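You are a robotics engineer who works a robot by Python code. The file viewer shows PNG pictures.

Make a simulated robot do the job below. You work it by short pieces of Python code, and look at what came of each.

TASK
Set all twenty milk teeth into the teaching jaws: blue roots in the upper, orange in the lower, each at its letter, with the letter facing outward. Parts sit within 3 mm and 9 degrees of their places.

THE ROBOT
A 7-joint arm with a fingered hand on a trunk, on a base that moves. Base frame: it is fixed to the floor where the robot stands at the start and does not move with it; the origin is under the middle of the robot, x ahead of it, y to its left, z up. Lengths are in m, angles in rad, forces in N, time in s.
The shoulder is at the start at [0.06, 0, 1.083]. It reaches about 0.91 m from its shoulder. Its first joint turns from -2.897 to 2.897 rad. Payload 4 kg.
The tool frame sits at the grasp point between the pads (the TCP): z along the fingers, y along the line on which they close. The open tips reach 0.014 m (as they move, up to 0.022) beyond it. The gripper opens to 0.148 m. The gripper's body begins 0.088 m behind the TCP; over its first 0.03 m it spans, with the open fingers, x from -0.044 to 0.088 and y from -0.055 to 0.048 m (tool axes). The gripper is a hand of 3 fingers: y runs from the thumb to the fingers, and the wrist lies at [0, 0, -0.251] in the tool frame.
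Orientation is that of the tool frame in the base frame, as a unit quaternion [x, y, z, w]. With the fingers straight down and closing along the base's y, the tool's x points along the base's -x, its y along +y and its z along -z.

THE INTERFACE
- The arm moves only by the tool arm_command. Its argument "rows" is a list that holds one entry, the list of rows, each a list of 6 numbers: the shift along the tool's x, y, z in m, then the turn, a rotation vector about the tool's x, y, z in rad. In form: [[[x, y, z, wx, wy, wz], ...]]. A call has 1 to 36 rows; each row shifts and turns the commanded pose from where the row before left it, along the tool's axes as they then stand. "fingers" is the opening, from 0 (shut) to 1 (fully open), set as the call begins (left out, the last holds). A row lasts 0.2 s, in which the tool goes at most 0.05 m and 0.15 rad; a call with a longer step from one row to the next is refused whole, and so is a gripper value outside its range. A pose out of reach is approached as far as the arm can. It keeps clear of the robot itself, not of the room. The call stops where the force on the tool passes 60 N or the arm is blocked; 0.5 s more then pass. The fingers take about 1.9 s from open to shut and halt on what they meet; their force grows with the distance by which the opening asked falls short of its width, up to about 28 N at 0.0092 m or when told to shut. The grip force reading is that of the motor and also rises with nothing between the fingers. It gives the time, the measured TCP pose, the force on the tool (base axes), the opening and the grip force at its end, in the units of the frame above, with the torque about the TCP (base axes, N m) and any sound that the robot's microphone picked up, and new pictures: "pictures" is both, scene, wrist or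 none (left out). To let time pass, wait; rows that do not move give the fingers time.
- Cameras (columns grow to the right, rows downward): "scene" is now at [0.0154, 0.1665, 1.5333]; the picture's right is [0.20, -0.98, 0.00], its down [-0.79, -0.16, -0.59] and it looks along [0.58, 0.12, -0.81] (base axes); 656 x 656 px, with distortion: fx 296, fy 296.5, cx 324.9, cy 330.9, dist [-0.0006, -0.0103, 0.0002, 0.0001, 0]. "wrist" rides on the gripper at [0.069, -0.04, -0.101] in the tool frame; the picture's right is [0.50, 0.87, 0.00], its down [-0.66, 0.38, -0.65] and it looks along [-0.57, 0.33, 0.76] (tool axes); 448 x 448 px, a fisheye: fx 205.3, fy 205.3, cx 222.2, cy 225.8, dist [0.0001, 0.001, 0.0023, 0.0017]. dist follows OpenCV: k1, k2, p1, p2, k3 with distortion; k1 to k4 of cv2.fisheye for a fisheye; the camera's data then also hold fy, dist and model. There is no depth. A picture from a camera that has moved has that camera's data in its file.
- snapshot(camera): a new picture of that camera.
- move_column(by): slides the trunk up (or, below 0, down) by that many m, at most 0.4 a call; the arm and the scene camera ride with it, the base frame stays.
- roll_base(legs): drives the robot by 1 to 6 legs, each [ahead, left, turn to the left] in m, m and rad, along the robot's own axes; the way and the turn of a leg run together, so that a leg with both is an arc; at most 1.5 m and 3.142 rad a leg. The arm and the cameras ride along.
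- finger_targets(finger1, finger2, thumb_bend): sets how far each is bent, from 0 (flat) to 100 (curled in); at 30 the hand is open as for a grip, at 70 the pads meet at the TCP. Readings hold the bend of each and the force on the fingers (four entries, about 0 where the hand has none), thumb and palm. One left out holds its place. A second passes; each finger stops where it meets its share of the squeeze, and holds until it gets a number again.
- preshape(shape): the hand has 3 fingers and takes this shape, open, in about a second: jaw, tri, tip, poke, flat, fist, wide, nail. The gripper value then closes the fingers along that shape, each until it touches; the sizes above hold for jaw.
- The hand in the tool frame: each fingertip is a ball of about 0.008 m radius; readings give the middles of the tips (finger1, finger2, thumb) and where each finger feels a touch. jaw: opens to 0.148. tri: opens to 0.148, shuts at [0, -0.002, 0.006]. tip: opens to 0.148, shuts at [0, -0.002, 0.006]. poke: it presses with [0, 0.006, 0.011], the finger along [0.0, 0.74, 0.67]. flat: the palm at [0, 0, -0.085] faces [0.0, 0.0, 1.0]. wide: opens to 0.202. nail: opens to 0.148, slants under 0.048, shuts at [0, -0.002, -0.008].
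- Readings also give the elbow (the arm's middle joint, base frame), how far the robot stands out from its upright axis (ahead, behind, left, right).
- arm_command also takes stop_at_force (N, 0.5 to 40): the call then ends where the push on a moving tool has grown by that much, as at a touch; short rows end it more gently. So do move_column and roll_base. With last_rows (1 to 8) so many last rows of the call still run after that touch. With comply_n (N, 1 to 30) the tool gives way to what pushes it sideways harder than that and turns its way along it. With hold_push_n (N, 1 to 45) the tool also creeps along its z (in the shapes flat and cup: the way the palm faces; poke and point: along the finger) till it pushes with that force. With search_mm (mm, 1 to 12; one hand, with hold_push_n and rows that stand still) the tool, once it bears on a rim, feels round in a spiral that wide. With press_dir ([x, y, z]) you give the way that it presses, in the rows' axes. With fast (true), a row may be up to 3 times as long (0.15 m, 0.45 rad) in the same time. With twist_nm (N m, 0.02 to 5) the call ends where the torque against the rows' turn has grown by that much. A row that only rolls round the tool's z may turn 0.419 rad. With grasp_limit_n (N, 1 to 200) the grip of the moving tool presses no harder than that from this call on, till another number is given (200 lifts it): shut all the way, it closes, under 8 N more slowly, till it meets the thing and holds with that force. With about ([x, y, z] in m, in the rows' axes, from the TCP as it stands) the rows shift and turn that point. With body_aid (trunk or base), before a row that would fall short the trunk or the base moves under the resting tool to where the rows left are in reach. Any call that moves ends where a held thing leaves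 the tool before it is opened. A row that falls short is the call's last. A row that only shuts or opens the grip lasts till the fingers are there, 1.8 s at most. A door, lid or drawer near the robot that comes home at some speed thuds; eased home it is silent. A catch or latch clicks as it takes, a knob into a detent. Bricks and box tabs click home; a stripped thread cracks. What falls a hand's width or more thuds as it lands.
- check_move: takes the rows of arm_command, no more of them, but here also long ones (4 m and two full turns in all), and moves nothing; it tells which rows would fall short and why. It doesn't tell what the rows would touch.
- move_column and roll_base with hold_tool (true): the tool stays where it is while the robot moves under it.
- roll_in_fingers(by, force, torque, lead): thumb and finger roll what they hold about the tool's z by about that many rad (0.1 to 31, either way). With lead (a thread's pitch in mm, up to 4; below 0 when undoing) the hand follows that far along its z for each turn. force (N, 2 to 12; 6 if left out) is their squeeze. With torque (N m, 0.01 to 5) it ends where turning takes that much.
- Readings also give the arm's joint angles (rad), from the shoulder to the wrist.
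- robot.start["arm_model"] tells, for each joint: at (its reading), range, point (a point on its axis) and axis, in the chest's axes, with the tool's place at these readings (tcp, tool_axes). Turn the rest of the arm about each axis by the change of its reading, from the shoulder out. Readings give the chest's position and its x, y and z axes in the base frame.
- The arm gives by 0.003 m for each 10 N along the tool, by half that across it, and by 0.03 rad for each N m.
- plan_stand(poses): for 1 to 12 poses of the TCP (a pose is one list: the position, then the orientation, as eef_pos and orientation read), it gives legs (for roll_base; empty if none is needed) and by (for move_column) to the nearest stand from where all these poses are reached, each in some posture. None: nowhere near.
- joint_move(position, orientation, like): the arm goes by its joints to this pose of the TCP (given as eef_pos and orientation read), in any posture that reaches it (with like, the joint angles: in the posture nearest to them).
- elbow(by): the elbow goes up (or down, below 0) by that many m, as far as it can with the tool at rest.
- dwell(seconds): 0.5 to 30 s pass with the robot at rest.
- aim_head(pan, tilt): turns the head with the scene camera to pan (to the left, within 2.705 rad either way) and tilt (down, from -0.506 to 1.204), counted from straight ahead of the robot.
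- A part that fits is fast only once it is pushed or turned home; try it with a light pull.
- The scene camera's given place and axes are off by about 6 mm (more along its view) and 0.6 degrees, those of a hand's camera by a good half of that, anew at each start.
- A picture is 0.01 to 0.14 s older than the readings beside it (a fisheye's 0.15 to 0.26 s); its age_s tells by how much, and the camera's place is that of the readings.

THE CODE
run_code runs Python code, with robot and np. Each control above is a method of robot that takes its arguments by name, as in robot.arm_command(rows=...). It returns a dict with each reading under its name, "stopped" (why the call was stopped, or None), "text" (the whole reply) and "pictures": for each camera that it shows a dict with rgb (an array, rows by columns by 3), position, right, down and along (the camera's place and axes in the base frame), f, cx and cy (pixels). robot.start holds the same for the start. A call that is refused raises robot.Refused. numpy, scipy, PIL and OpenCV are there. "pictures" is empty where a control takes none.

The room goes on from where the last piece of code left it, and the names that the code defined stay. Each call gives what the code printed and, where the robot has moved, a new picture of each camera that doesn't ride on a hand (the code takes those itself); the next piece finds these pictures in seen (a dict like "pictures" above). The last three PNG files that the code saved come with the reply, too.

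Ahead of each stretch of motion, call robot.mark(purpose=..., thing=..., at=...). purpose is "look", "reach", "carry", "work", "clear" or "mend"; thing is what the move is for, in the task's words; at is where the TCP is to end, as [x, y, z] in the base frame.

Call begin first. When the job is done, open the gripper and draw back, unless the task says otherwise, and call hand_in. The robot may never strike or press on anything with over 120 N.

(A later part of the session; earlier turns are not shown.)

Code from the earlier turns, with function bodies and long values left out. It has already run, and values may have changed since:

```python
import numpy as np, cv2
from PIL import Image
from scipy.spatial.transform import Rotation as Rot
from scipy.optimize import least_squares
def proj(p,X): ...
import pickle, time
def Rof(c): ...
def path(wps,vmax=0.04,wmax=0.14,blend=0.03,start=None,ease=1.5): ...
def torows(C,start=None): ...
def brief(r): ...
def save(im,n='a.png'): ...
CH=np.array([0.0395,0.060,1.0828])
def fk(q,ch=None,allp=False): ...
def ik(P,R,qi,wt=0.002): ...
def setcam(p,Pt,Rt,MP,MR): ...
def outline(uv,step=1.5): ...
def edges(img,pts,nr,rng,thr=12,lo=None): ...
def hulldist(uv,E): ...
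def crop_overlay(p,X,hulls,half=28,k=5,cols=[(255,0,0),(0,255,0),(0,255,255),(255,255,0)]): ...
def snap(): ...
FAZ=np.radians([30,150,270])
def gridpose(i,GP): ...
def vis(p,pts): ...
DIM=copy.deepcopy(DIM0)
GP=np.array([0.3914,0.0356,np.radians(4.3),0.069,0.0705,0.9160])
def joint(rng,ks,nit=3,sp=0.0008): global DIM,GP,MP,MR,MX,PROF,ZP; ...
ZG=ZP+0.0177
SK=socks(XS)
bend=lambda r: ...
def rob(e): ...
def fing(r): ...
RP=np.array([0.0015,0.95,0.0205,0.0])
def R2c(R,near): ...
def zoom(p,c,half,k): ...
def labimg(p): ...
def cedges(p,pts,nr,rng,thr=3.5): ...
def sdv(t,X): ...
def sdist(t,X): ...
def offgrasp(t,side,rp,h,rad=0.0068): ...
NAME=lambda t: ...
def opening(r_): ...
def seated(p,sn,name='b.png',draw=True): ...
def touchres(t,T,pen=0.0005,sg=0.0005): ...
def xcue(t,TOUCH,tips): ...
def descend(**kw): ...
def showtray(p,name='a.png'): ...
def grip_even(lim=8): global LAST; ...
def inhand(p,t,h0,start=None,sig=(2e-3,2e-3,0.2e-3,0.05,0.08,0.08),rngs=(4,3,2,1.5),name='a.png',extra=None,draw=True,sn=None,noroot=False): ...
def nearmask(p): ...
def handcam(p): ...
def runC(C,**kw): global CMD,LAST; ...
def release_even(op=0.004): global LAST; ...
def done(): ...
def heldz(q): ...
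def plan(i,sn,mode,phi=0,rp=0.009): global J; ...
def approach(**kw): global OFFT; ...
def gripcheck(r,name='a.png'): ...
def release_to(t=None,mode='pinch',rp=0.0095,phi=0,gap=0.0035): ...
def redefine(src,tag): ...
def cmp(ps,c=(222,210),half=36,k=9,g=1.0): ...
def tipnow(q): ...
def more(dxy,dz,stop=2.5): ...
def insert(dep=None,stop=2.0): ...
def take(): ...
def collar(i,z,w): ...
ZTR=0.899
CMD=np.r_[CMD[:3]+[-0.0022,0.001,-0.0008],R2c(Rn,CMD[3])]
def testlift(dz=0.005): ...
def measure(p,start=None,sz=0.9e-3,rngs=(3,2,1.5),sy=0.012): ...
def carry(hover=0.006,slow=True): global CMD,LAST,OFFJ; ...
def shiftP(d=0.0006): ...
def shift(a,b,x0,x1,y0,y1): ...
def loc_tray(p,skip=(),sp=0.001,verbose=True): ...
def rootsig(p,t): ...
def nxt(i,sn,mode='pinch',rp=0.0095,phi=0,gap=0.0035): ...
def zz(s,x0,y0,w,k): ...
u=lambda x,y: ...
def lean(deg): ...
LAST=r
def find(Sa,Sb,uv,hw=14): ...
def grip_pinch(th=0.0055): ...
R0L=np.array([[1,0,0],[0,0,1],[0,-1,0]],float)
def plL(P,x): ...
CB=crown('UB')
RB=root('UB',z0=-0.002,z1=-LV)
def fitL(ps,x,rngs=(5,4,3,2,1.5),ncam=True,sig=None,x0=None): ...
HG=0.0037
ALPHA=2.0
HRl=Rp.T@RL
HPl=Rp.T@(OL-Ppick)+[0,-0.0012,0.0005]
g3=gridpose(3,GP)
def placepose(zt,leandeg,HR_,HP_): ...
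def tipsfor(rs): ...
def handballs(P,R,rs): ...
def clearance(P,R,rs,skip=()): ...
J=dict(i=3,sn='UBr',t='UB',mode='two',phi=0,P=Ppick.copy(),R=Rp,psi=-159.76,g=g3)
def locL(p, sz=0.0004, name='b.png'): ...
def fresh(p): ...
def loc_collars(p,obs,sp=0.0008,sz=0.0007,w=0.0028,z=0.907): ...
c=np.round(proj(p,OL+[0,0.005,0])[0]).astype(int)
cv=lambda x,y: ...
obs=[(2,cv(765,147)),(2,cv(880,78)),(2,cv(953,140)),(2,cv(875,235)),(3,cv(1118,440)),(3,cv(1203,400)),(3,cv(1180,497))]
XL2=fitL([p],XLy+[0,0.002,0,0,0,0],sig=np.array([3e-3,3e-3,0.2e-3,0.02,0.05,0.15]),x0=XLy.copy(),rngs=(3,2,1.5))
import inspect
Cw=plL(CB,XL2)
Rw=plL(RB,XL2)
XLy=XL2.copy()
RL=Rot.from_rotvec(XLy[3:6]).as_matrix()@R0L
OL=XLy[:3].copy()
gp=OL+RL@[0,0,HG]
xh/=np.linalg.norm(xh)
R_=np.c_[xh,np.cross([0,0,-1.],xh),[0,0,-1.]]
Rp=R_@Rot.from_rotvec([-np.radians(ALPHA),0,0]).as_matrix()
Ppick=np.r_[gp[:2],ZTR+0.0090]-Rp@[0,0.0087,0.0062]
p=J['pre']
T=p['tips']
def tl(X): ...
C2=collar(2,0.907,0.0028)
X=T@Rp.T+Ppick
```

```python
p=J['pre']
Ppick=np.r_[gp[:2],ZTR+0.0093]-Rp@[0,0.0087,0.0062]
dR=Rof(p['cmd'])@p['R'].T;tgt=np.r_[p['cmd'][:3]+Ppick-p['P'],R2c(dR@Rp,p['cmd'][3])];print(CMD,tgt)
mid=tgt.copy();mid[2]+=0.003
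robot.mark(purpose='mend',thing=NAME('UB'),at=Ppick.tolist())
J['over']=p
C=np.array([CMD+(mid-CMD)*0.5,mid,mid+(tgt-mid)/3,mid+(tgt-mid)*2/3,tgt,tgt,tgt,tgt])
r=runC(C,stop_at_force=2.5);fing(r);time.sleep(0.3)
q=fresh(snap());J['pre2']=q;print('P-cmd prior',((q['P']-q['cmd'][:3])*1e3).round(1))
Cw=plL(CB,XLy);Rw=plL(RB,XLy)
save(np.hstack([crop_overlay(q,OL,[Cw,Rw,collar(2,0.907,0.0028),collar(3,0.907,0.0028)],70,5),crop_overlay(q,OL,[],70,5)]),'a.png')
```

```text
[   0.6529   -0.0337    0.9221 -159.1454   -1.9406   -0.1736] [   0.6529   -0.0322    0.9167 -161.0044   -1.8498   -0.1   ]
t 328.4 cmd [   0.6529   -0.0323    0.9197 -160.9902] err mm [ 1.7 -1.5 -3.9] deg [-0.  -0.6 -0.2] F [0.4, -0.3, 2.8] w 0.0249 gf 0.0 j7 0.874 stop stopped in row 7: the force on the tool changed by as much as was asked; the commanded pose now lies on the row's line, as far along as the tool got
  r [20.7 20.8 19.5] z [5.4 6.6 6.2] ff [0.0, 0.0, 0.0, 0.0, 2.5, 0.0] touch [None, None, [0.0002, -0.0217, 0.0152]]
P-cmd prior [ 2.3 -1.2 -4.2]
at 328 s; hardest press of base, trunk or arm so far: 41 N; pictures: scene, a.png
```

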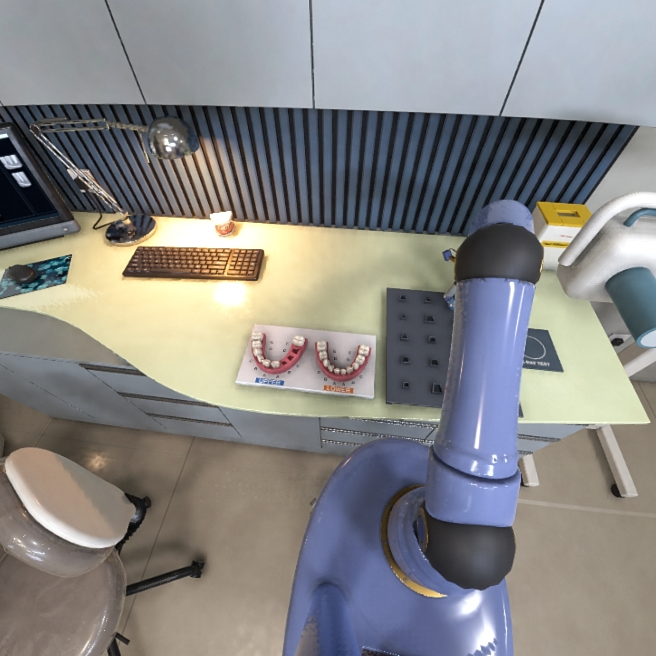

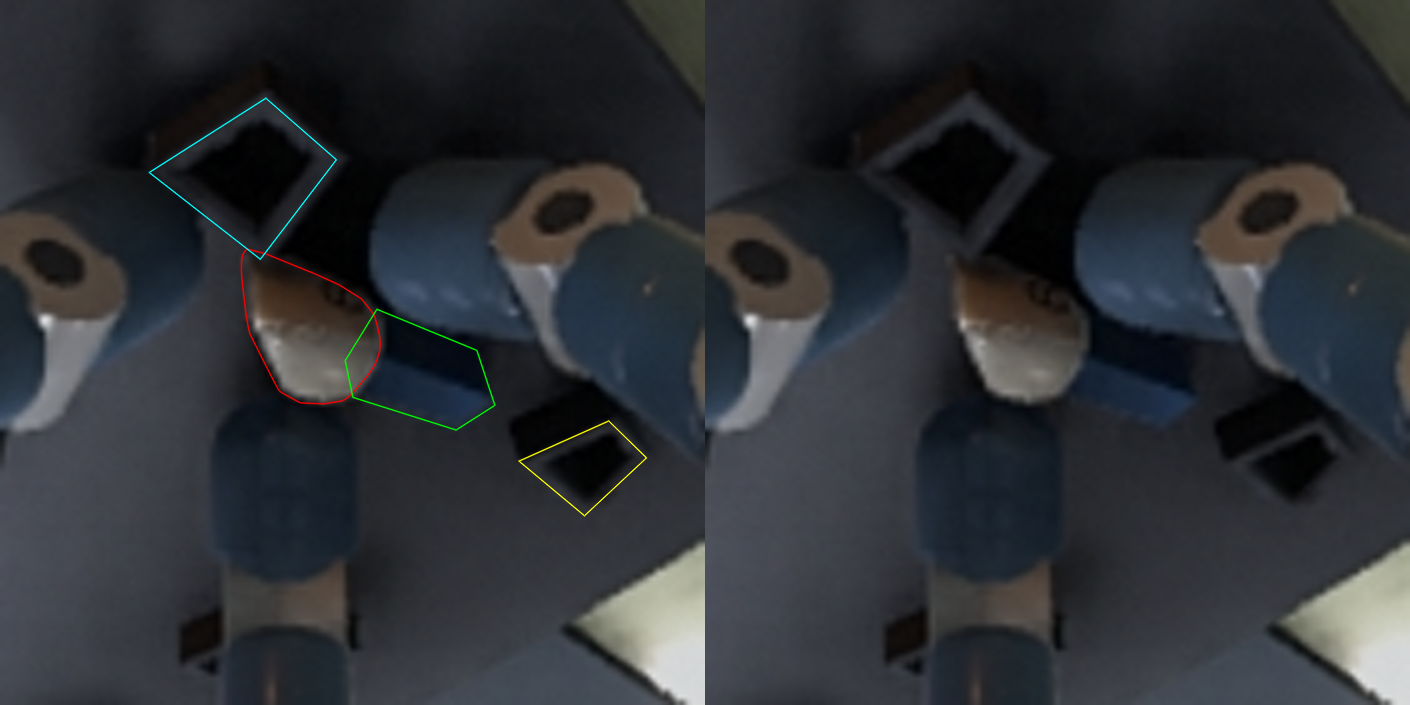

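```python
CMD=tgt.copy();q['cmd']=CMD.copy()
setcam(q,np.r_[q['P'][:2],0.9152],q['R'],MP,MR)
locL(q,sz=0.0003)
T=q['tips']
X=T@q['R'].T+q['P'];L=tl(X);print('tips in tooth frame',(L*1e3).round(1).tolist(),'height',((X[:,2]-ZTR)*1e3).round(1),'dist to crown',[round(1e3*sdist('UB',l),1) for l in L])
for r_ in (0.019,0.018,0.017,0.016):
    X=tipsfor([r_,r_,0.0195])@q['R'].T+q['P'];L=tl(X);print(r_,(L*1e3).round(1).tolist(),[round(1e3*sdist('UB',l),1) for l in L])
print(q['P'],Ppick)
```

```text
locL d [-0.9 -0.2  0.1] [-0. -0.  0.] P-cmd [ 1.3 -1.4 -1.4] [ 0.02 -0.51 -0.22] 47 20
tips in tooth frame [[18.2, -3.3, 1.1], [-17.1, -4.3, 0.9], [0.3, 1.0, 31.0]] height [11.2 10.1  9.4] dist to crown [np.float64(11.6), np.float64(10.6), np.float64(13.2)]
0.019 [[16.9, -2.1, 2.2], [-16.0, -4.1, 2.3], [0.3, 1.3, 30.9]] [np.float64(10.1), np.float64(9.2), np.float64(13.1)]
0.018 [[16.0, -2.0, 2.7], [-15.1, -4.0, 2.8], [0.3, 1.3, 30.9]] [np.float64(9.2), np.float64(8.3), np.float64(13.1)]
0.017 [[15.1, -2.0, 3.2], [-14.2, -3.9, 3.3], [0.3, 1.3, 30.9]] [np.float64(8.3), np.float64(7.3), np.float64(13.1)]
0.016 [[14.3, -2.0, 3.7], [-13.4, -3.7, 3.8], [0.3, 1.3, 30.9]] [np.float64(7.3), np.float64(6.4), np.float64(13.1)]
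[ 0.6543 -0.0337  0.9153] [ 0.6537 -0.0328  0.9142]
at 328 s; hardest press of base, trunk or arm so far: 41 N; pictures: b.png
```

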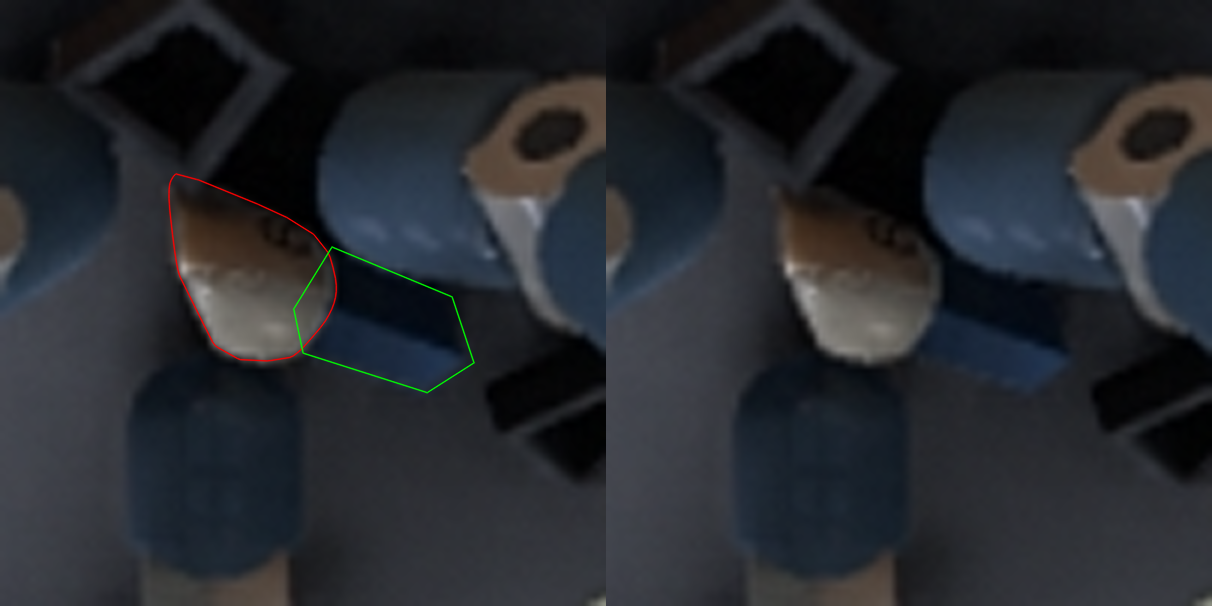

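```python
robot.mark(purpose='mend',thing=NAME('UB'),at=q['P'].tolist())
r=robot.finger_targets(finger1=float(bend(0.0122)),finger2=float(bend(0.0122)));LAST=r;fing(r);print(r['contact_force'],r['grasp_force'],r['stopped'],r['fingertips'])
time.sleep(0.3);q2=snap();setcam(q2,q['P'],q['R'],MP,MR);J['pinched']=q2
save(np.hstack([crop_overlay(q2,OL,[Cw,Rw],50,6),crop_overlay(q2,OL,[],50,6)]),'a.png')
```

```text
r [14.9 14.4 19.5] z [7.7 7.5 6.2] ff [3.2, 3.3, 0.0, 0.0, 2.0, 0.0] touch [[0.008, 0.007, 0.0067], [-0.0064, 0.0062, 0.0074], [0.0, -0.0219, 0.0148]]
[0.1, -1.4, 1.8] 4.7 None [[0.0137, 0.0058, 0.0077], [-0.0128, 0.0065, 0.0075], [0.0, -0.0195, 0.0062]]
at 330 s; hardest press of base, trunk or arm so far: 41 N; pictures: scene, a.png
```

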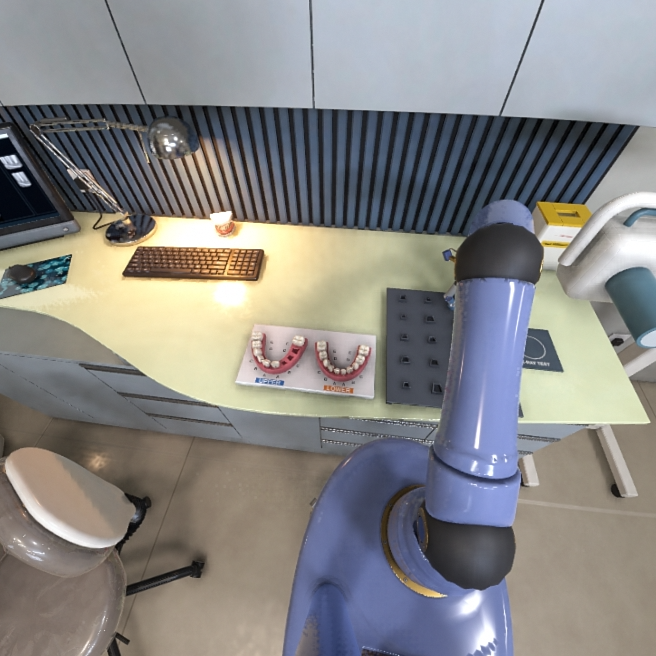

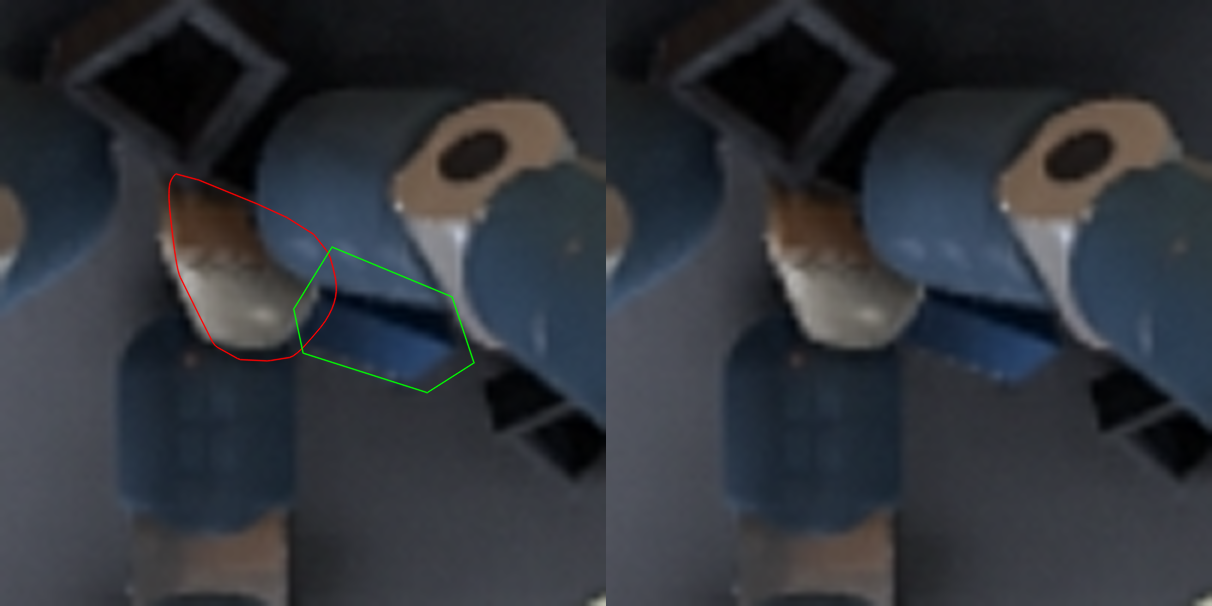

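```python
robot.mark(purpose='mend',thing=NAME('UB'),at=(CMD[:3]+[0,0,0.016]).tolist())
C=np.array([CMD+[0,0,z,0,0,0] for z in (0.001,0.003,0.006,0.010,0.014,0.016,0.016,0.016,0.016)])
r=runC(C);fing(r);print(r['fingertips'])
q3=fresh(snap());J['l1']=q3
save(np.hstack([zoom(q2,(232,222),50,6),zoom(q3,(232,222),50,6)]),'a.png')
```

```text
t 331.6 cmd [   0.6529   -0.0322    0.9327 -161.0044] err mm [ 2.  -0.5 -0.7] deg [-0.3 -0.5 -0.2] F [-0.8, -0.4, 0.7] w 0.0159 gf 4.1 j7 0.881 stop None
  r [15.  14.4 21.7] z [6.  7.5 7.2] ff [3.6, 3.7, 0.0, 0.0, 0.0, 0.0] touch [[0.0066, 0.0058, 0.0068], [-0.0073, 0.0071, 0.007], None]
[[0.0126, 0.0082, 0.006], [-0.0128, 0.0065, 0.0075], [0.0, -0.0217, 0.0072]]
at 332 s; hardest press of base, trunk or arm so far: 41 N; pictures: scene, a.png
```

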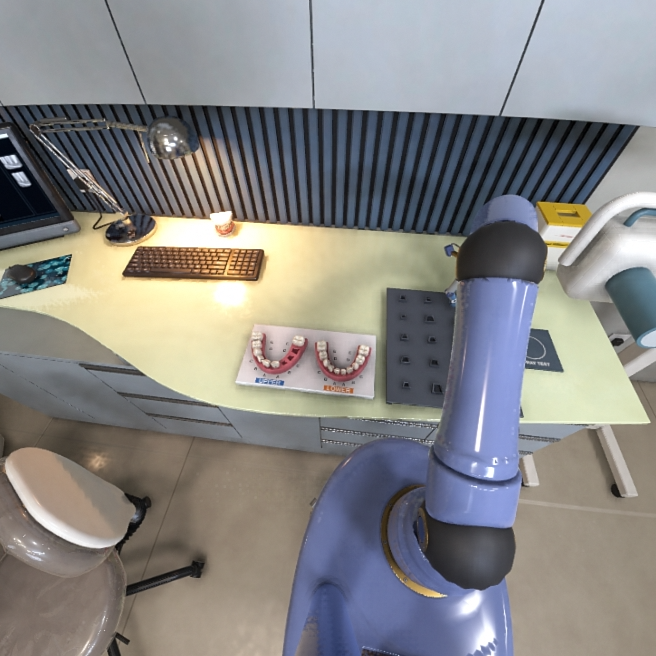

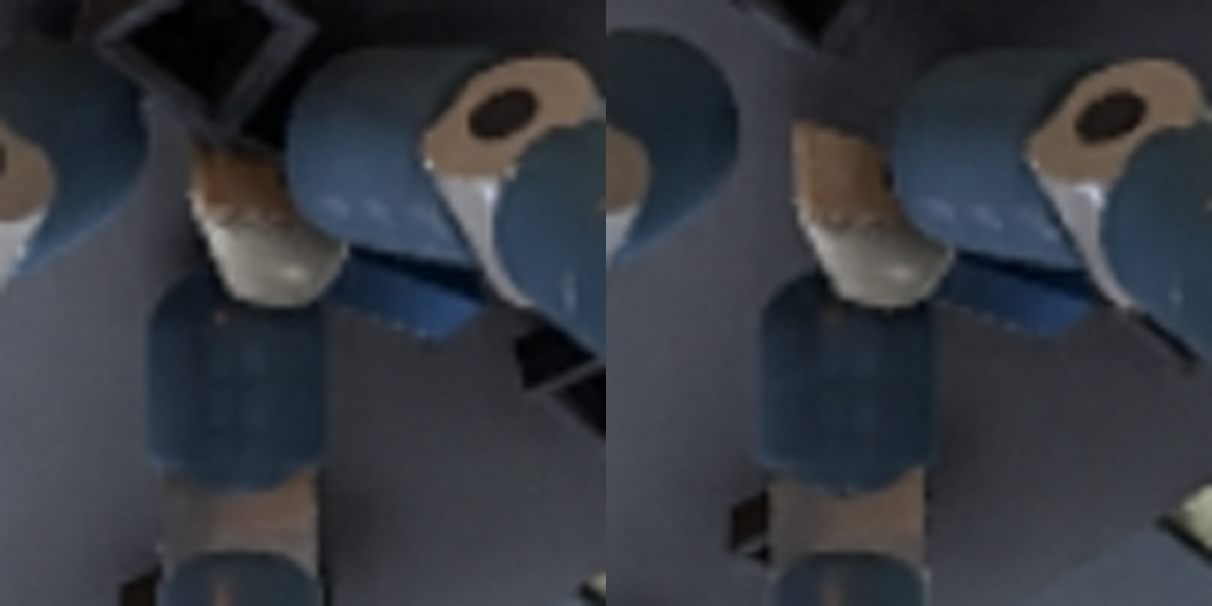

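```python
HRl0=q['R'].T@RL;HPl0=q['R'].T@(OL-q['P']);print(HRl0.round(3),HPl0)
def toolview(p):
    v=dict(p);setcam(v,np.zeros(3),np.eye(3),MP,MR);v['lab']=labimg(p);v['fm']=nearmask(p);return v
def fitH(p,HR0,HP0,touch=None,name='a.png',sig=(1e-3,2e-3,1e-3,.1,.05,.08),x0=None):
    v=toolview(p);x=np.zeros(6) if x0 is None else x0.copy();im=p['rgb'].astype(np.float32)
    pos=lambda P,x:P@(Rot.from_rotvec(x[3:]).as_matrix()@HR0).T+HP0+x[:3]
    for rg in (4,3,2,1.5,1.5):
        C=proj(v,pos(CB,x));pts,nr=outline(C,1.0);E1,ok=cedges(v,pts,nr,rg);E1=E1[ok&vis(v,pts)]
        pts,nr=outline(proj(v,pos(RB,x)),1.0);E2,ok=edges(im[...,2]-im[...,0],pts,nr,rg,thr=5);E2=E2[ok&vis(v,pts)&vis(v,pts+2*nr)&(hulldist(C,pts)>1.5)]
        def f(x):
            r_=[x/np.array(sig),rob(hulldist(proj(v,pos(CB,x)),E1)/0.6)*0.5,rob(hulldist(proj(v,pos(RB,x)),E2)/0.5)*0.5]
            if touch is not None:
                Rh=Rot.from_rotvec(x[3:]).as_matrix()@HR0;d=[sdist('UB',(t-HP0-x[:3])@Rh) for t in touch];r_.append([(d[0]-d[1])/0.0006])
            return np.concatenate(r_)
        x=least_squares(f,x,x_scale=1e-3,max_nfev=15).x
    print('fitH',(x[:3]*1e3).round(1),np.degrees(x[3:]).round(1),len(E1),len(E2),'rms',np.sqrt(np.mean(hulldist(proj(v,pos(CB,x)),E1)**2)).round(2),np.sqrt(np.mean(hulldist(proj(v,pos(RB,x)),E2)**2)).round(2) if len(E2) else None)
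    half,k=42,8;X=pos(np.array([[0,0,-0.003]]),x)[0];c=np.round(proj(v,X)[0]).astype(int);o=crop_overlay(v,X,[pos(CB,x),pos(RB,x)],half,k)
    for e in np.vstack([E1,E2]): cv2.circle(o,tuple(np.round((e-(c-half)+.5)*k-.5).astype(int).tolist()),1,(255,255,0),-1)
    save(np.hstack([o,crop_overlay(v,X,[],half,k)]),name)
    return Rot.from_rotvec(x[3:]).as_matrix()@HR0,HP0+x[:3],x
tipsym=np.array([[0.0147*0.866,0.0147*.5,0.0066],[-0.0147*0.866,0.0147*.5,0.0066]])
HRl,HPl,xH=fitH(q3,HRl0,HPl0,touch=tipsym,x0=np.array([0,-0.001,0,0,0,0]))
print(HRl.round(3),HPl,[(round(1e3*sdist('UB',(t-HPl)@HRl),1),((t-HPl)@HRl*1e3).round(1)) for t in tipsym])
```

```text
[[ 0.998  0.062 -0.005]
 [ 0.005 -0.152 -0.988]
 [-0.062  0.986 -0.152]] [-0.0002  0.0113  0.0099]
fitH [ 0.6 -1.7  0.4] [-0.5  0.9 -0.9] 67 3 rms 0.17 0.22
[[ 0.997  0.076 -0.022]
 [-0.011 -0.144 -0.989]
 [-0.078  0.987 -0.143]] [0.0003 0.0096 0.0103] [(np.float64(5.9), array([12.7, -2.4,  2.5])), (np.float64(5.9), array([-12.7,  -4.3,   3. ]))]
at 332 s; hardest press of base, trunk or arm so far: 41 N; pictures: a.png
```

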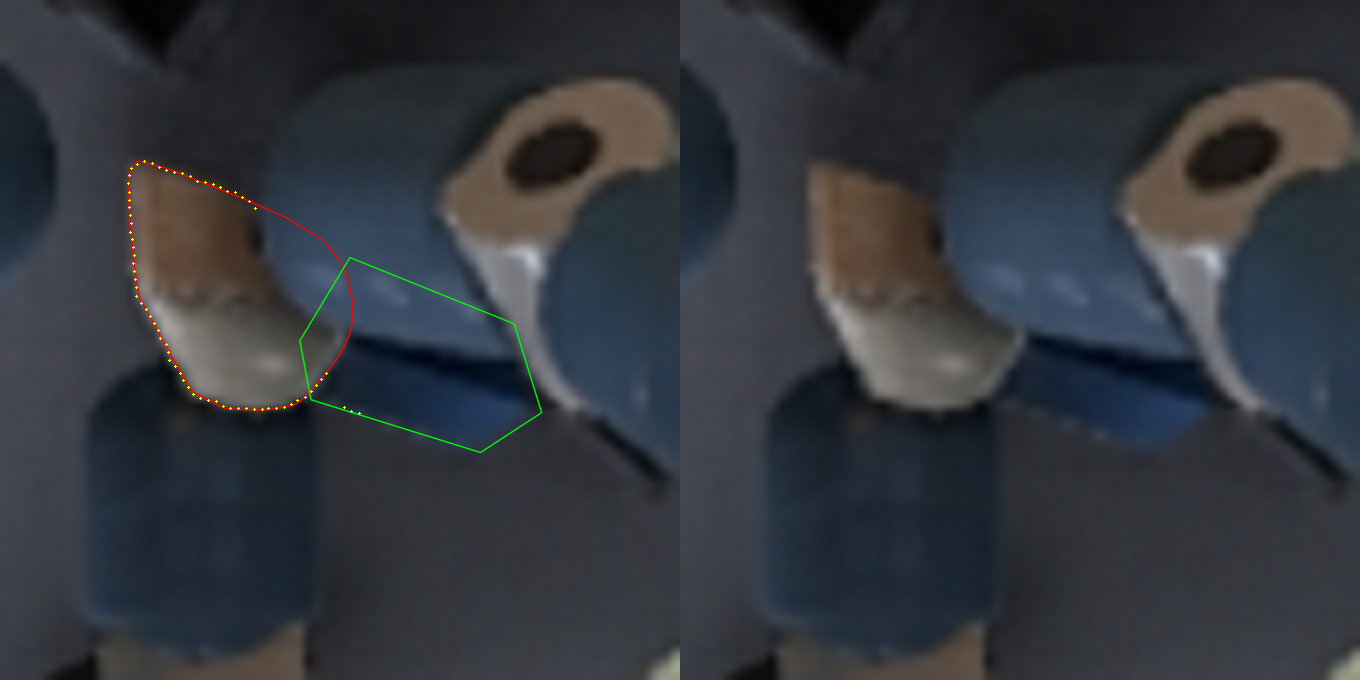

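```python
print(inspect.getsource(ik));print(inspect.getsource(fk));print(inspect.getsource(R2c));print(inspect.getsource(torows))
rsH=[0.0147,0.0147,0.021]
for ld in (2,4,6,8):
    for zt in (0.902,0.9035):
        P_,R_=placepose(zt,ld,HRl,HPl);print(ld,zt,P_.round(4),R2c(R_,8).round(1),clearance(P_,R_,rsH,skip=()),clearance(P_,R_,[0.021,0.021,0.021]),'wrist',(P_-R_[:,2]*0.251).round(3))
print([ (i,gridpose(i,GP)[:2].round(3).tolist()) for i in range(20)])
print({k:v['c'].round(3).tolist() for k,v in SK.items()},ZG)
```

```text
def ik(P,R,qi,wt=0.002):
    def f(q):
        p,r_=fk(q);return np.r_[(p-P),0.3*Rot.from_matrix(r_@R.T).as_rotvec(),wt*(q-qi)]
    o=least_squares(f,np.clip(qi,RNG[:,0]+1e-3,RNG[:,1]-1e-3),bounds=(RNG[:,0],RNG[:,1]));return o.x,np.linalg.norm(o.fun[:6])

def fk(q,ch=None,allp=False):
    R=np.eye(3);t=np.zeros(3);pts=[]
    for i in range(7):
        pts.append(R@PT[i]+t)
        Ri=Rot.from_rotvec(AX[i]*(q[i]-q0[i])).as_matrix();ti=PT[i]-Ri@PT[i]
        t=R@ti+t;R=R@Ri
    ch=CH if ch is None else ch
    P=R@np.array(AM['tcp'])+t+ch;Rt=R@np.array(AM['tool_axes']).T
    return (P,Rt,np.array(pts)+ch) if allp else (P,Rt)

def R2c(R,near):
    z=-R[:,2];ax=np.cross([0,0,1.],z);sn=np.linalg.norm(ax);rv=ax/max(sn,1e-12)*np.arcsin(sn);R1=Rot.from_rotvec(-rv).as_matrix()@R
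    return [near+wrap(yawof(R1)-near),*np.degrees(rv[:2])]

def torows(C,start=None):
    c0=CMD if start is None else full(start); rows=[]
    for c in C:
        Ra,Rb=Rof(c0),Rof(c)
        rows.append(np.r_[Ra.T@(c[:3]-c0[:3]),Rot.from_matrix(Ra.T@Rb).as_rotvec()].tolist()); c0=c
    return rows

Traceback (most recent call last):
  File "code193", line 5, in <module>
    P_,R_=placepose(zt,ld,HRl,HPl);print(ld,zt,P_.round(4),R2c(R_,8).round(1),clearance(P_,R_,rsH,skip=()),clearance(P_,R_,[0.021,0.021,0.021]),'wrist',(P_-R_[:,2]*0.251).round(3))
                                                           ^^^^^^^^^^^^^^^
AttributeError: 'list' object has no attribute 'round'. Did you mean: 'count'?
at 332 s; hardest press of base, trunk or arm so far: 41 N; pictures: none, as the robot has not moved
```

```python
for ld in (2,4,6,8):
    for zt in (0.902,0.9035):
        P_,R_=placepose(zt,ld,HRl,HPl);print(ld,zt,P_.round(4),np.round(R2c(R_,8),1),clearance(P_,R_,rsH,skip=()),clearance(P_,R_,[0.021,0.021,0.021]),'wrist',(P_-R_[:,2]*0.251).round(3))
print([ (i,gridpose(i,GP)[:2].round(3).tolist()) for i in range(20)])
print({k:v['c'].round(3).tolist() for k,v in SK.items()},ZG,CH)
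```

```text
2 0.902 [ 0.6706 -0.0773  0.9338] [  7.3 -78.9 -12.1] {'tray': (np.float64(3.3), 60), 'collars': (np.float64(3.4), (1, 108))} {'tray': (np.float64(2.6), 11), 'collars': (np.float64(1.0), (6, 11))} wrist [0.633 0.167 0.978]
2 0.9035 [ 0.6706 -0.0773  0.9353] [  7.3 -78.9 -12.1] {'tray': (np.float64(4.8), 60), 'collars': (np.float64(4.3), (6, 11))} {'tray': (np.float64(4.1), 11), 'collars': (np.float64(1.8), (6, 11))} wrist [0.633 0.167 0.98 ]
4 0.902 [ 0.6707 -0.0784  0.934 ] [  7.2 -76.9 -11.8] {'tray': (np.float64(5.9), 11), 'collars': (np.float64(4.7), (6, 11))} {'tray': (np.float64(4.5), 11), 'collars': (np.float64(2.2), (6, 11))} wrist [0.633 0.164 0.987]
4 0.9035 [ 0.6707 -0.0784  0.9355] [  7.2 -76.9 -11.8] {'tray': (np.float64(7.4), 11), 'collars': (np.float64(5.7), (6, 11))} {'tray': (np.float64(6.0), 11), 'collars': (np.float64(3.1), (6, 11))} wrist [0.633 0.164 0.989]
6 0.902 [ 0.6708 -0.0796  0.9342] [  7.  -74.9 -11.6] {'tray': (np.float64(7.8), 11), 'collars': (np.float64(6.1), (6, 11))} {'tray': (np.float64(6.4), 11), 'collars': (np.float64(3.6), (6, 11))} wrist [0.634 0.161 0.996]
6 0.9035 [ 0.6708 -0.0796  0.9357] [  7.  -74.9 -11.6] {'tray': (np.float64(9.3), 11), 'collars': (np.float64(7.1), (6, 11))} {'tray': (np.float64(7.9), 11), 'collars': (np.float64(4.6), (6, 11))} wrist [0.634 0.161 0.997]
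8 0.902 [ 0.6709 -0.0807  0.9344] [  6.9 -72.9 -11.3] {'tray': (np.float64(9.7), 11), 'collars': (np.float64(7.6), (6, 11))} {'tray': (np.float64(8.3), 11), 'collars': (np.float64(5.2), (6, 11))} wrist [0.634 0.157 1.004]
8 0.9035 [ 0.6709 -0.0807  0.9359] [  6.9 -72.9 -11.3] {'tray': (np.float64(11.2), 11), 'collars': (np.float64(8.7), (6, 11))} {'tray': (np.float64(9.8), 11), 'collars': (np.float64(6.2), (6, 11))} wrist [0.634 0.157 1.006]
[(0, [0.656, 0.125]), (1, [0.662, 0.055]), (2, [0.667, -0.015]), (3, [0.672, -0.085]), (4, [0.589, 0.12]), (5, [0.594, 0.05]), (6, [0.599, -0.02]), (7, [0.604, -0.09]), (8, [0.521, 0.115]), (9, [0.526, 0.045]), (10, [0.531, -0.025]), (11, [0.536, -0.095]), (12, [0.453, 0.11]), (13, [0.458, 0.04]), (14, [0.463, -0.03]), (15, [0.469, -0.1]), (16, [0.385, 0.105]), (17, [0.391, 0.035]), (18, [0.396, -0.035]), (19, [0.401, -0.105])]
{'LAl': [0.384, 0.268], 'LAr': [0.385, 0.253], 'LBl': [0.389, 0.283], 'LBr': [0.392, 0.239], 'LCl': [0.4, 0.296], 'LCr': [0.405, 0.228], 'LDl': [0.418, 0.308], 'LDr': [0.425, 0.219], 'LEl': [0.445, 0.317], 'LEr': [0.452, 0.213], 'UAl': [0.372, 0.437], 'UAr': [0.374, 0.415], 'UBl': [0.381, 0.454], 'UBr': [0.385, 0.399], 'UCl': [0.397, 0.468], 'UCr': [0.403, 0.388], 'UDl': [0.417, 0.478], 'UDr': [0.424, 0.381], 'UEl': [0.442, 0.485], 'UEr': [0.45, 0.377]} 0.9083206554003336 [0.0395 0.06   1.0828]
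at 332 s; hardest press of base, trunk or arm so far: 41 N; pictures: none, as the robot has not moved
```

```python
off=q3['P']-q3['cmd'][:3];print(off*1e3)
Ph,Rh=placepose(0.917,5,HRl,HPl);hv=np.r_[Ph-[0.001,-0.001,-0.001],R2c(Rh,8)];print(hv)
w1=CMD+[0,0,0.035,0,0,0]
w2=np.r_[0.667,-0.066,0.985,hv[3]-14,hv[4]+5,hv[5]+1]
w3=hv+[0,0,0.014,0,0,0]
C=path([w1,w2,w3,hv],vmax=0.02,wmax=0.135,blend=[0.02,0.012,0.008],ease=2);print(len(C))
qq=np.array(LAST['joint angles']);CH=np.array(LAST['chest position'])
for c in C:
    R_=Rof(c);qq,e=ik(c[:3],R_,qq);pts=fk(qq,allp=True)[2];cl=clearance(c[:3],R_,rsH)
    tip=c[:3]+R_@(HPl+HRl@[0,0,-0.0205])
    print(c[:3].round(3),c[3:].round(0),qq.round(2),round(e,4),'wr',pts[5].round(2),cl['tray'][0],cl['collars'][0],'tip z',round(tip[2],3))
rows=torows(C)+[[0.]*6]*3
print(len(rows));print(robot.check_move(rows=[rows[:36]])['text'])
```

```text
[ 2.366  -0.8674 -0.9518]
[  0.6698  -0.078    0.9501   7.0877 -75.8922 -11.7121]
28
[ 0.653 -0.032  0.939] [-161.   -2.   -0.] [-0.12  0.79 -0.46  1.3   0.32  1.12  0.88] 0.0 wr [ 0.65 -0.02  1.19] 25.1 19.4 tip z 0.927
[ 0.653 -0.032  0.952] [-161.   -2.   -0.] [-0.12  0.77 -0.46  1.29  0.31  1.15  0.88] 0.0 wr [ 0.65 -0.02  1.2 ] 38.0 31.4 tip z 0.94
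[ 0.654 -0.034  0.96 ] [-154.   -5.   -1.] [-0.14  0.76 -0.47  1.3   0.25  1.13  0.81] 0.0 wr [ 0.65 -0.01  1.21] 44.8 38.5 tip z 0.949
[ 0.654 -0.035  0.964] [-147.   -8.   -1.] [-0.17  0.75 -0.47  1.31  0.2   1.11  0.73] 0.0 wr [ 0.65 -0.    1.21] 47.4 41.5 tip z 0.954
[ 0.655 -0.037  0.966] [-140.  -11.   -2.] [-0.19  0.74 -0.47  1.32  0.14  1.08  0.66] 0.0 wr [0.65 0.01 1.21] 49.2 43.7 tip z 0.958
[ 0.655 -0.038  0.968] [-133.  -14.   -2.] [-0.22  0.73 -0.47  1.34  0.07  1.06  0.59] 0.0 wr [0.65 0.02 1.21] 50.6 45.5 tip z 0.961
[ 0.656 -0.04   0.97 ] [-127.  -17.   -2.] [-0.24  0.73 -0.47  1.35  0.01  1.04  0.52] 0.0 wr [0.65 0.03 1.21] 52.0 47.4 tip z 0.963
[ 0.657 -0.041  0.971] [-120.  -20.   -3.] [-0.26  0.73 -0.47  1.36 -0.05  1.02  0.46] 0.0 wr [0.64 0.05 1.21] 53.5 49.0 tip z 0.965
[ 0.657 -0.043  0.972] [-113.  -23.   -3.] [-0.29  0.73 -0.47  1.38 -0.11  1.01  0.39] 0.0 wr [0.64 0.06 1.2 ] 55.1 49.6 tip z 0.966
[ 0.658 -0.044  0.973] [-106.  -27.   -4.] [-0.31  0.73 -0.48  1.39 -0.18  1.    0.33] 0.0 wr [0.64 0.07 1.2 ] 56.8 50.0 tip z 0.967
[ 0.659 -0.046  0.974] [-99. -30.  -4.] [-0.33  0.74 -0.48  1.4  -0.24  0.99  0.26] 0.0 wr [0.64 0.08 1.19] 56.9 50.3 tip z 0.967
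[ 0.659 -0.047  0.975] [-92. -33.  -5.] [-0.35  0.74 -0.48  1.41 -0.3   0.98  0.2 ] 0.0 wr [0.64 0.09 1.19] 56.8 50.6 tip z 0.967
[ 0.66  -0.049  0.976] [-85. -36.  -5.] [-0.38  0.75 -0.49  1.42 -0.36  0.98  0.14] 0.0 wr [0.64 0.1  1.18] 56.7 50.6 tip z 0.966
[ 0.66  -0.05   0.977] [-79. -39.  -6.] [-0.4   0.76 -0.49  1.43 -0.43  0.98  0.08] 0.0 wr [0.64 0.11 1.17] 56.7 50.5 tip z 0.965
[ 0.661 -0.052  0.978] [-72. -42.  -6.] [-0.41  0.77 -0.49  1.44 -0.49  0.98  0.01] 0.0 wr [0.64 0.12 1.16] 56.6 50.6 tip z 0.964
[ 0.662 -0.053  0.979] [-65. -45.  -7.] [-0.43  0.79 -0.5   1.44 -0.54  0.98 -0.05] 0.0 wr [0.64 0.12 1.15] 56.7 50.5 tip z 0.963
[ 0.662 -0.055  0.979] [-58. -48.  -7.] [-0.45  0.8  -0.5   1.45 -0.6   0.99 -0.12] 0.0 wr [0.63 0.13 1.15] 56.7 50.2 tip z 0.961
[ 0.663 -0.056  0.98 ] [-51. -51.  -8.] [-0.46  0.82 -0.5   1.45 -0.66  1.   -0.18] 0.0 wr [0.63 0.14 1.14] 56.8 49.3 tip z 0.959
[ 0.664 -0.058  0.981] [-44. -54.  -8.] [-0.48  0.84 -0.51  1.45 -0.71  1.02 -0.25] 0.0 wr [0.63 0.14 1.13] 54.6 47.7 tip z 0.958
[ 0.664 -0.059  0.981] [-37. -57.  -9.] [-0.49  0.86 -0.51  1.46 -0.76  1.03 -0.32] 0.0 wr [0.63 0.15 1.11] 52.4 46.4 tip z 0.956
[ 0.665 -0.061  0.982] [-31. -60.  -9.] [-0.5   0.88 -0.51  1.46 -0.81  1.05 -0.4 ] 0.0 wr [0.63 0.16 1.1 ] 50.8 46.1 tip z 0.954
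[ 0.666 -0.063  0.982] [-24. -63. -10.] [-0.51  0.91 -0.51  1.46 -0.85  1.07 -0.47] 0.0 wr [0.63 0.16 1.09] 49.6 46.6 tip z 0.953
[ 0.666 -0.065  0.981] [-17. -66. -10.] [-0.52  0.93 -0.51  1.45 -0.89  1.09 -0.55] 0.0 wr [0.63 0.16 1.08] 48.9 45.3 tip z 0.951
[ 0.667 -0.067  0.98 ] [-10. -69. -11.] [-0.52  0.96 -0.51  1.45 -0.94  1.11 -0.63] 0.0 wr [0.63 0.17 1.07] 48.2 43.2 tip z 0.949
[ 0.668 -0.07   0.977] [ -3. -72. -11.] [-0.52  0.99 -0.52  1.45 -0.97  1.13 -0.71] 0.0 wr [0.63 0.17 1.05] 46.8 40.7 tip z 0.945
[ 0.669 -0.075  0.968] [  4. -75. -11.] [-0.52  1.04 -0.52  1.44 -1.01  1.14 -0.78] 0.0 wr [0.63 0.16 1.03] 40.0 33.4 tip z 0.936
[ 0.67  -0.078  0.957] [  7. -76. -12.] [-0.51  1.07 -0.51  1.43 -1.02  1.14 -0.81] 0.0 wr [0.63 0.16 1.01] 29.3 23.3 tip z 0.924
[ 0.67  -0.078  0.95 ] [  7. -76. -12.] [-0.51  1.09 -0.51  1.42 -1.02  1.14 -0.8 ] 0.0 wr [0.63 0.16 1.01] 22.8 17.4 tip z 0.918
31
every row is in reach
fingertips at the last pose, as now bent (base frame): [[0.659, -0.085, 0.94], [0.685, -0.083, 0.941], [0.672, -0.091, 0.969]]
at 332 s; hardest press of base, trunk or arm so far: 41 N; pictures: scene
```

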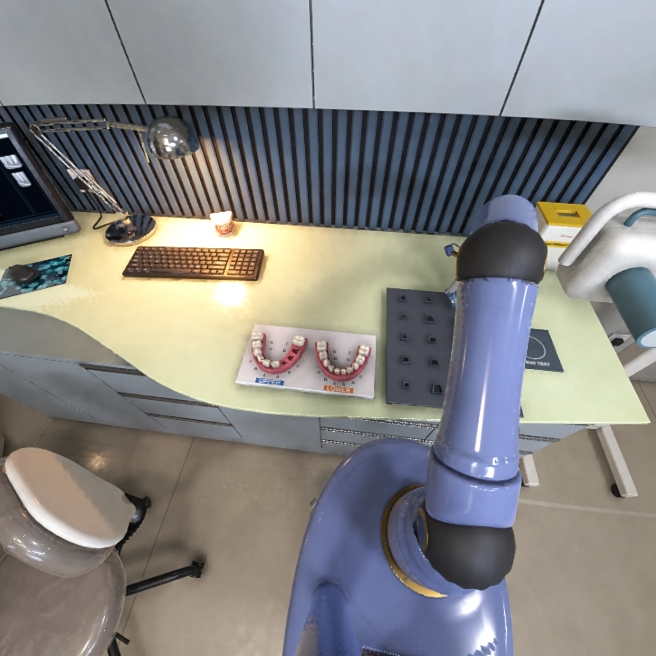

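```python
robot.mark(purpose='mend',thing=NAME('UB'),at=placepose(0.903,5,HRl,HPl)[0].tolist())
r=robot.arm_command(rows=[rows]);CMD=C[-1].copy();LAST=r;brief(r);fing(r);print(r['text'][-400:])
time.sleep(0.2);q4=fresh(snap());J['hov3']=q4;print((q4['P']-q4['cmd'][:3])*1e3)
HRl2,HPl2,xH2=fitH(q4,HRl,HPl,touch=tipsym,name='b.png',sig=(1e-3,1e-3,1e-3,.08,.05,.05))
hl=lambda p,P:(P@HRl2.T+HPl2)@p['R'].T+p['P']
print('tip',hl(q4,np.array([[0,0,-0.0205],[0,0,0]])))
save(np.hstack([crop_overlay(q4,np.r_[g3[:2],0.92],[collar(3,0.907,0.0028),collar(2,0.907,0.0028),collar(7,0.907,0.0028),collar(6,0.907,0.0028),hl(q4,RB)],110,3),crop_overlay(q4,np.r_[g3[:2],0.92],[],110,3)]),'a.png')
```

```text
t 337.9 cmd [ 0.6698 -0.078   0.9501  7.0877] err mm [ 0.7 -1.7 -0.3] deg [-0.  -0.5 -0.1] F [-0.3, -0.8, -0.7] w 0.0159 gf 4.2 j7 -0.784 stop None
  r [14.3 14.4 21.7] z [6.  7.5 7.2] ff [3.7, 3.7, 0.0, 0.1, 0.1, 0.0] touch [[0.006, 0.006, 0.0059], [-0.0071, 0.0075, 0.0072], None]
.1931, 1.2083]
joints allow a turn about the tool's z of: [4.887, -2.269]
trunk travel left (down, up): [-0.519, 0.071]
robot x, y, heading: [0.0366, 0.0581, 0.0]
stands out: [0.68, 0.324, 0.34, 0.307]
chest position: [0.0397, 0.0615, 1.0824]
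chest axes: [[1.0, 0.0, -0.0002], [0.0, 1.0, -0.0001], [0.0002, 0.0001, 1.0]]
head pan, tilt: [0.204, 0.935]
hardest press of base, trunk or arm so far: 41 N
[ 2.0676  0.2135 -2.2009]
fitH [0.1 0.  0.4] [ 0.7  0.9 -1.2] 64 2 rms 0.26 0.35
tip [[ 0.6726 -0.0844  0.9157]
 [ 0.673  -0.0859  0.9361]]
at 338 s; hardest press of base, trunk or arm so far: 41 N; pictures: scene, b.png, a.png
```

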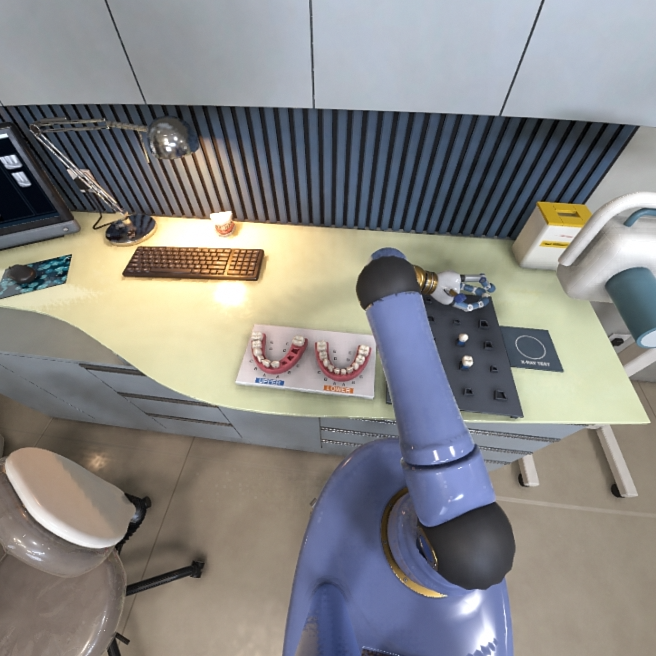

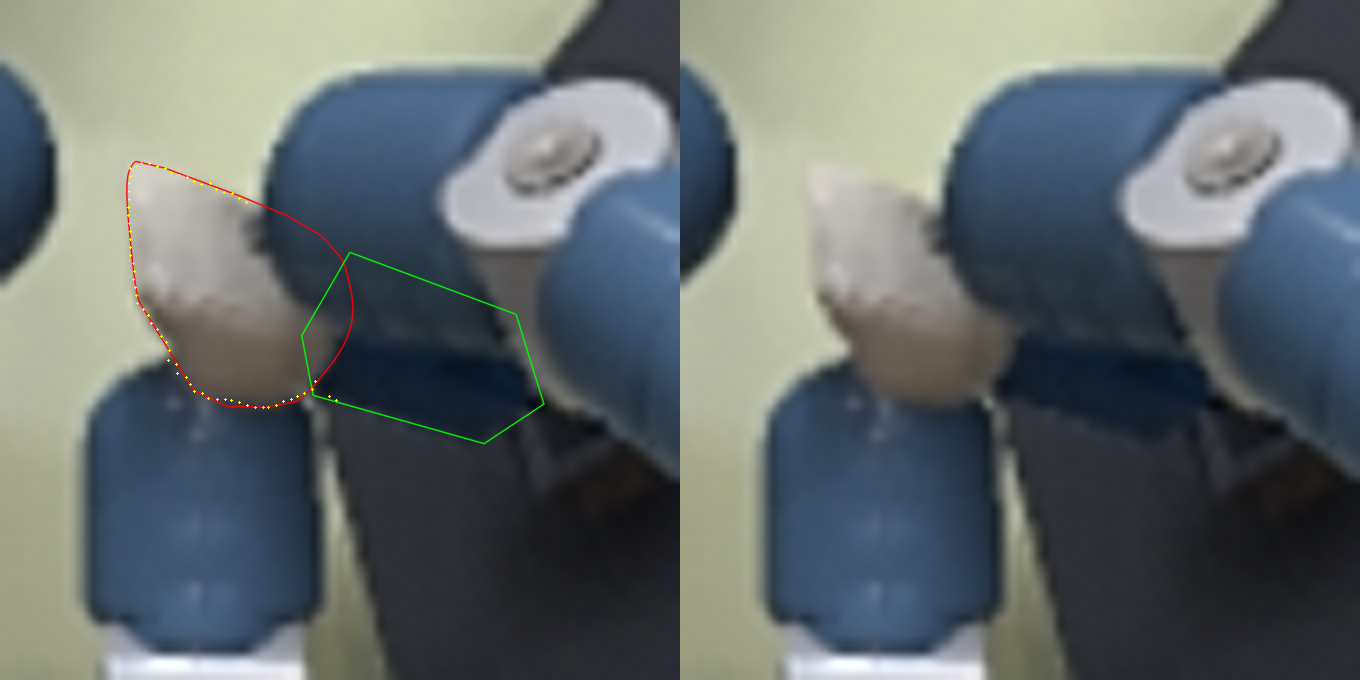

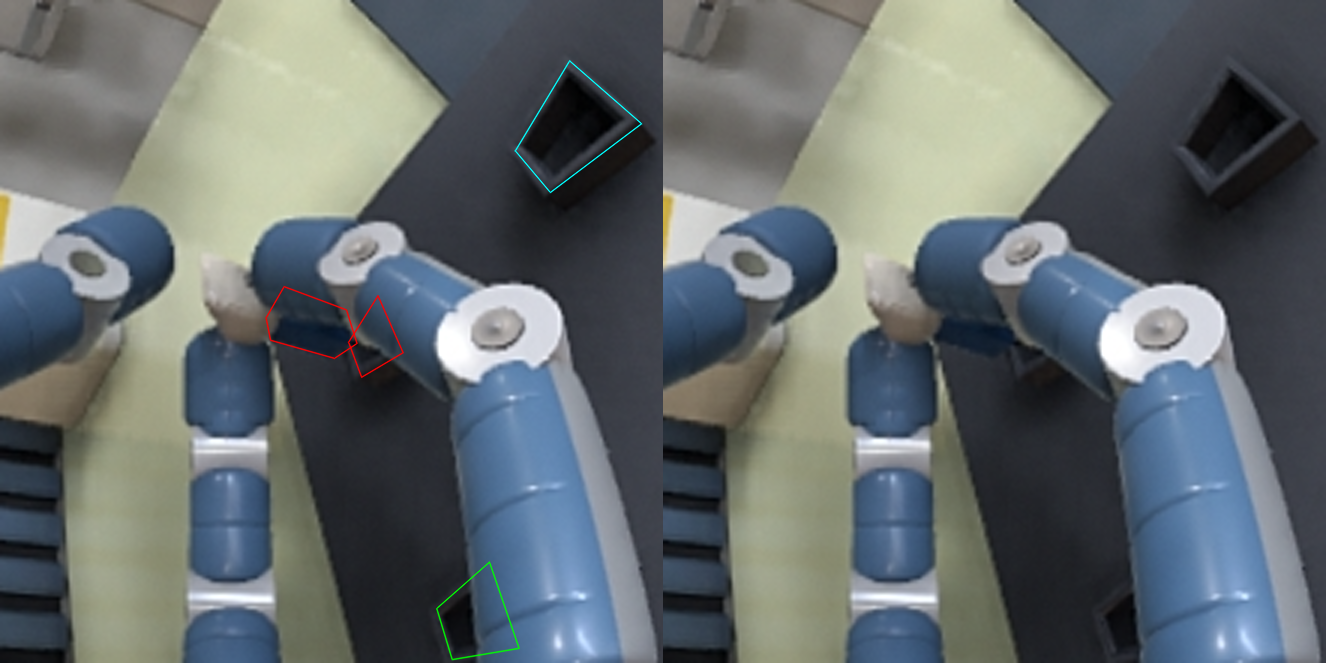

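```python
def gam(im,g=0.6): return (255*(im/255.)**g).astype(np.uint8)
ims=[]
for i in (3,7,2,6,11):
    Cc=collar(i,0.907,0.0028);uv=proj(q4,Cc);print(i,uv.round(1).tolist())
    c=uv.mean(0)
    if (c>10).all() and (c<438).all():
        qq_=dict(q4);qq_['rgb']=np.clip(q4['rgb'].astype(float)*2.2,0,255).astype(np.uint8)
        print(' origin',np.round(proj(q4,Cc.mean(0))[0]).astype(int)-30)
        ims.append(np.vstack([crop_overlay(qq_,Cc.mean(0),[Cc],30,8),crop_overlay(qq_,Cc.mean(0),[],30,8)]))
save(np.hstack(ims),'a.png');save(cv2.resize(q4['rgb'],None,fx=2,fy=2,interpolation=cv2.INTER_CUBIC),'b.png')
```

```text
3 [[279.9, 225.1], [271.5, 206.1], [261.7, 221.6], [266.0, 233.2]]
 origin [240 191]
7 [[359.4, 148.8], [335.4, 127.8], [317.3, 157.8], [329.0, 171.7]]
 origin [305 121]
2 [[318.6, 323.6], [308.7, 294.9], [291.1, 310.3], [296.2, 327.4]]
 origin [273 284]
6 [[432.1, 254.8], [410.7, 221.4], [391.6, 246.4], [403.3, 267.4]]
 origin [380 217]
11 [[423.2, 66.7], [396.3, 56.8], [383.6, 80.2], [399.6, 87.9]]
 origin [370  42]
at 338 s; hardest press of base, trunk or arm so far: 41 N; pictures: b.png
```

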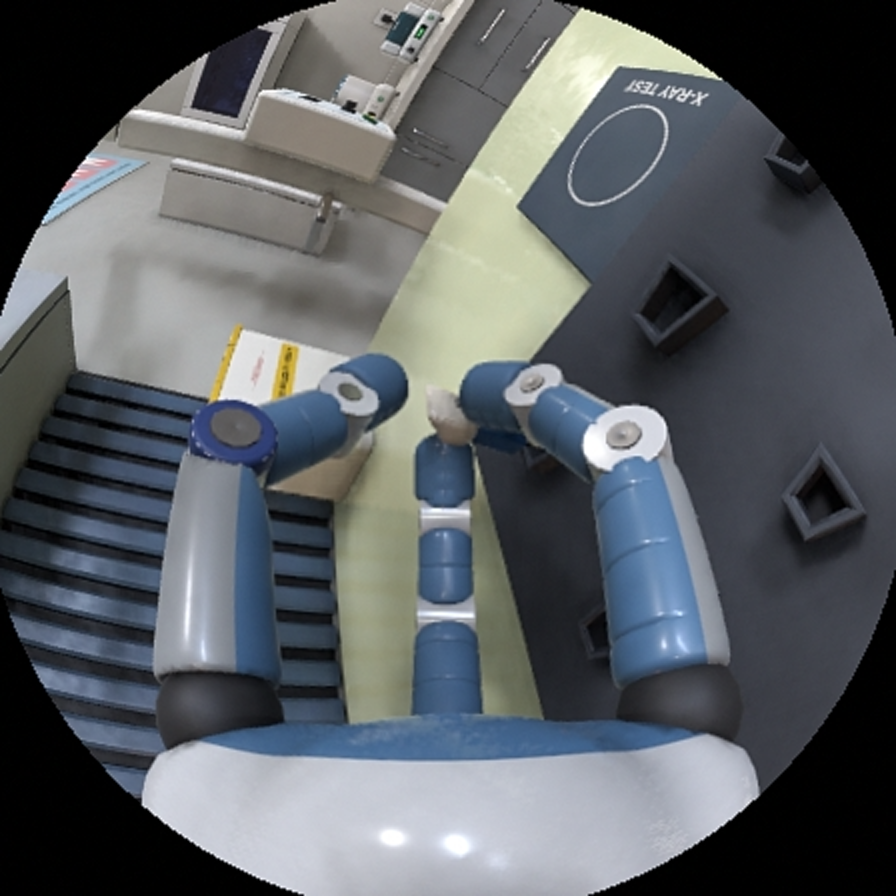

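View /tmp/a.png

```text
The path /tmp/a.png does not exist. Please provide a valid path.
```

```python
print(len(ims),ims[0].shape)
save(np.hstack(ims[:2]+[ims[3]]),'c.png')
```

```text
5 (976, 488, 3)
at 338 s; hardest press of base, trunk or arm so far: 41 N; pictures: c.png
```

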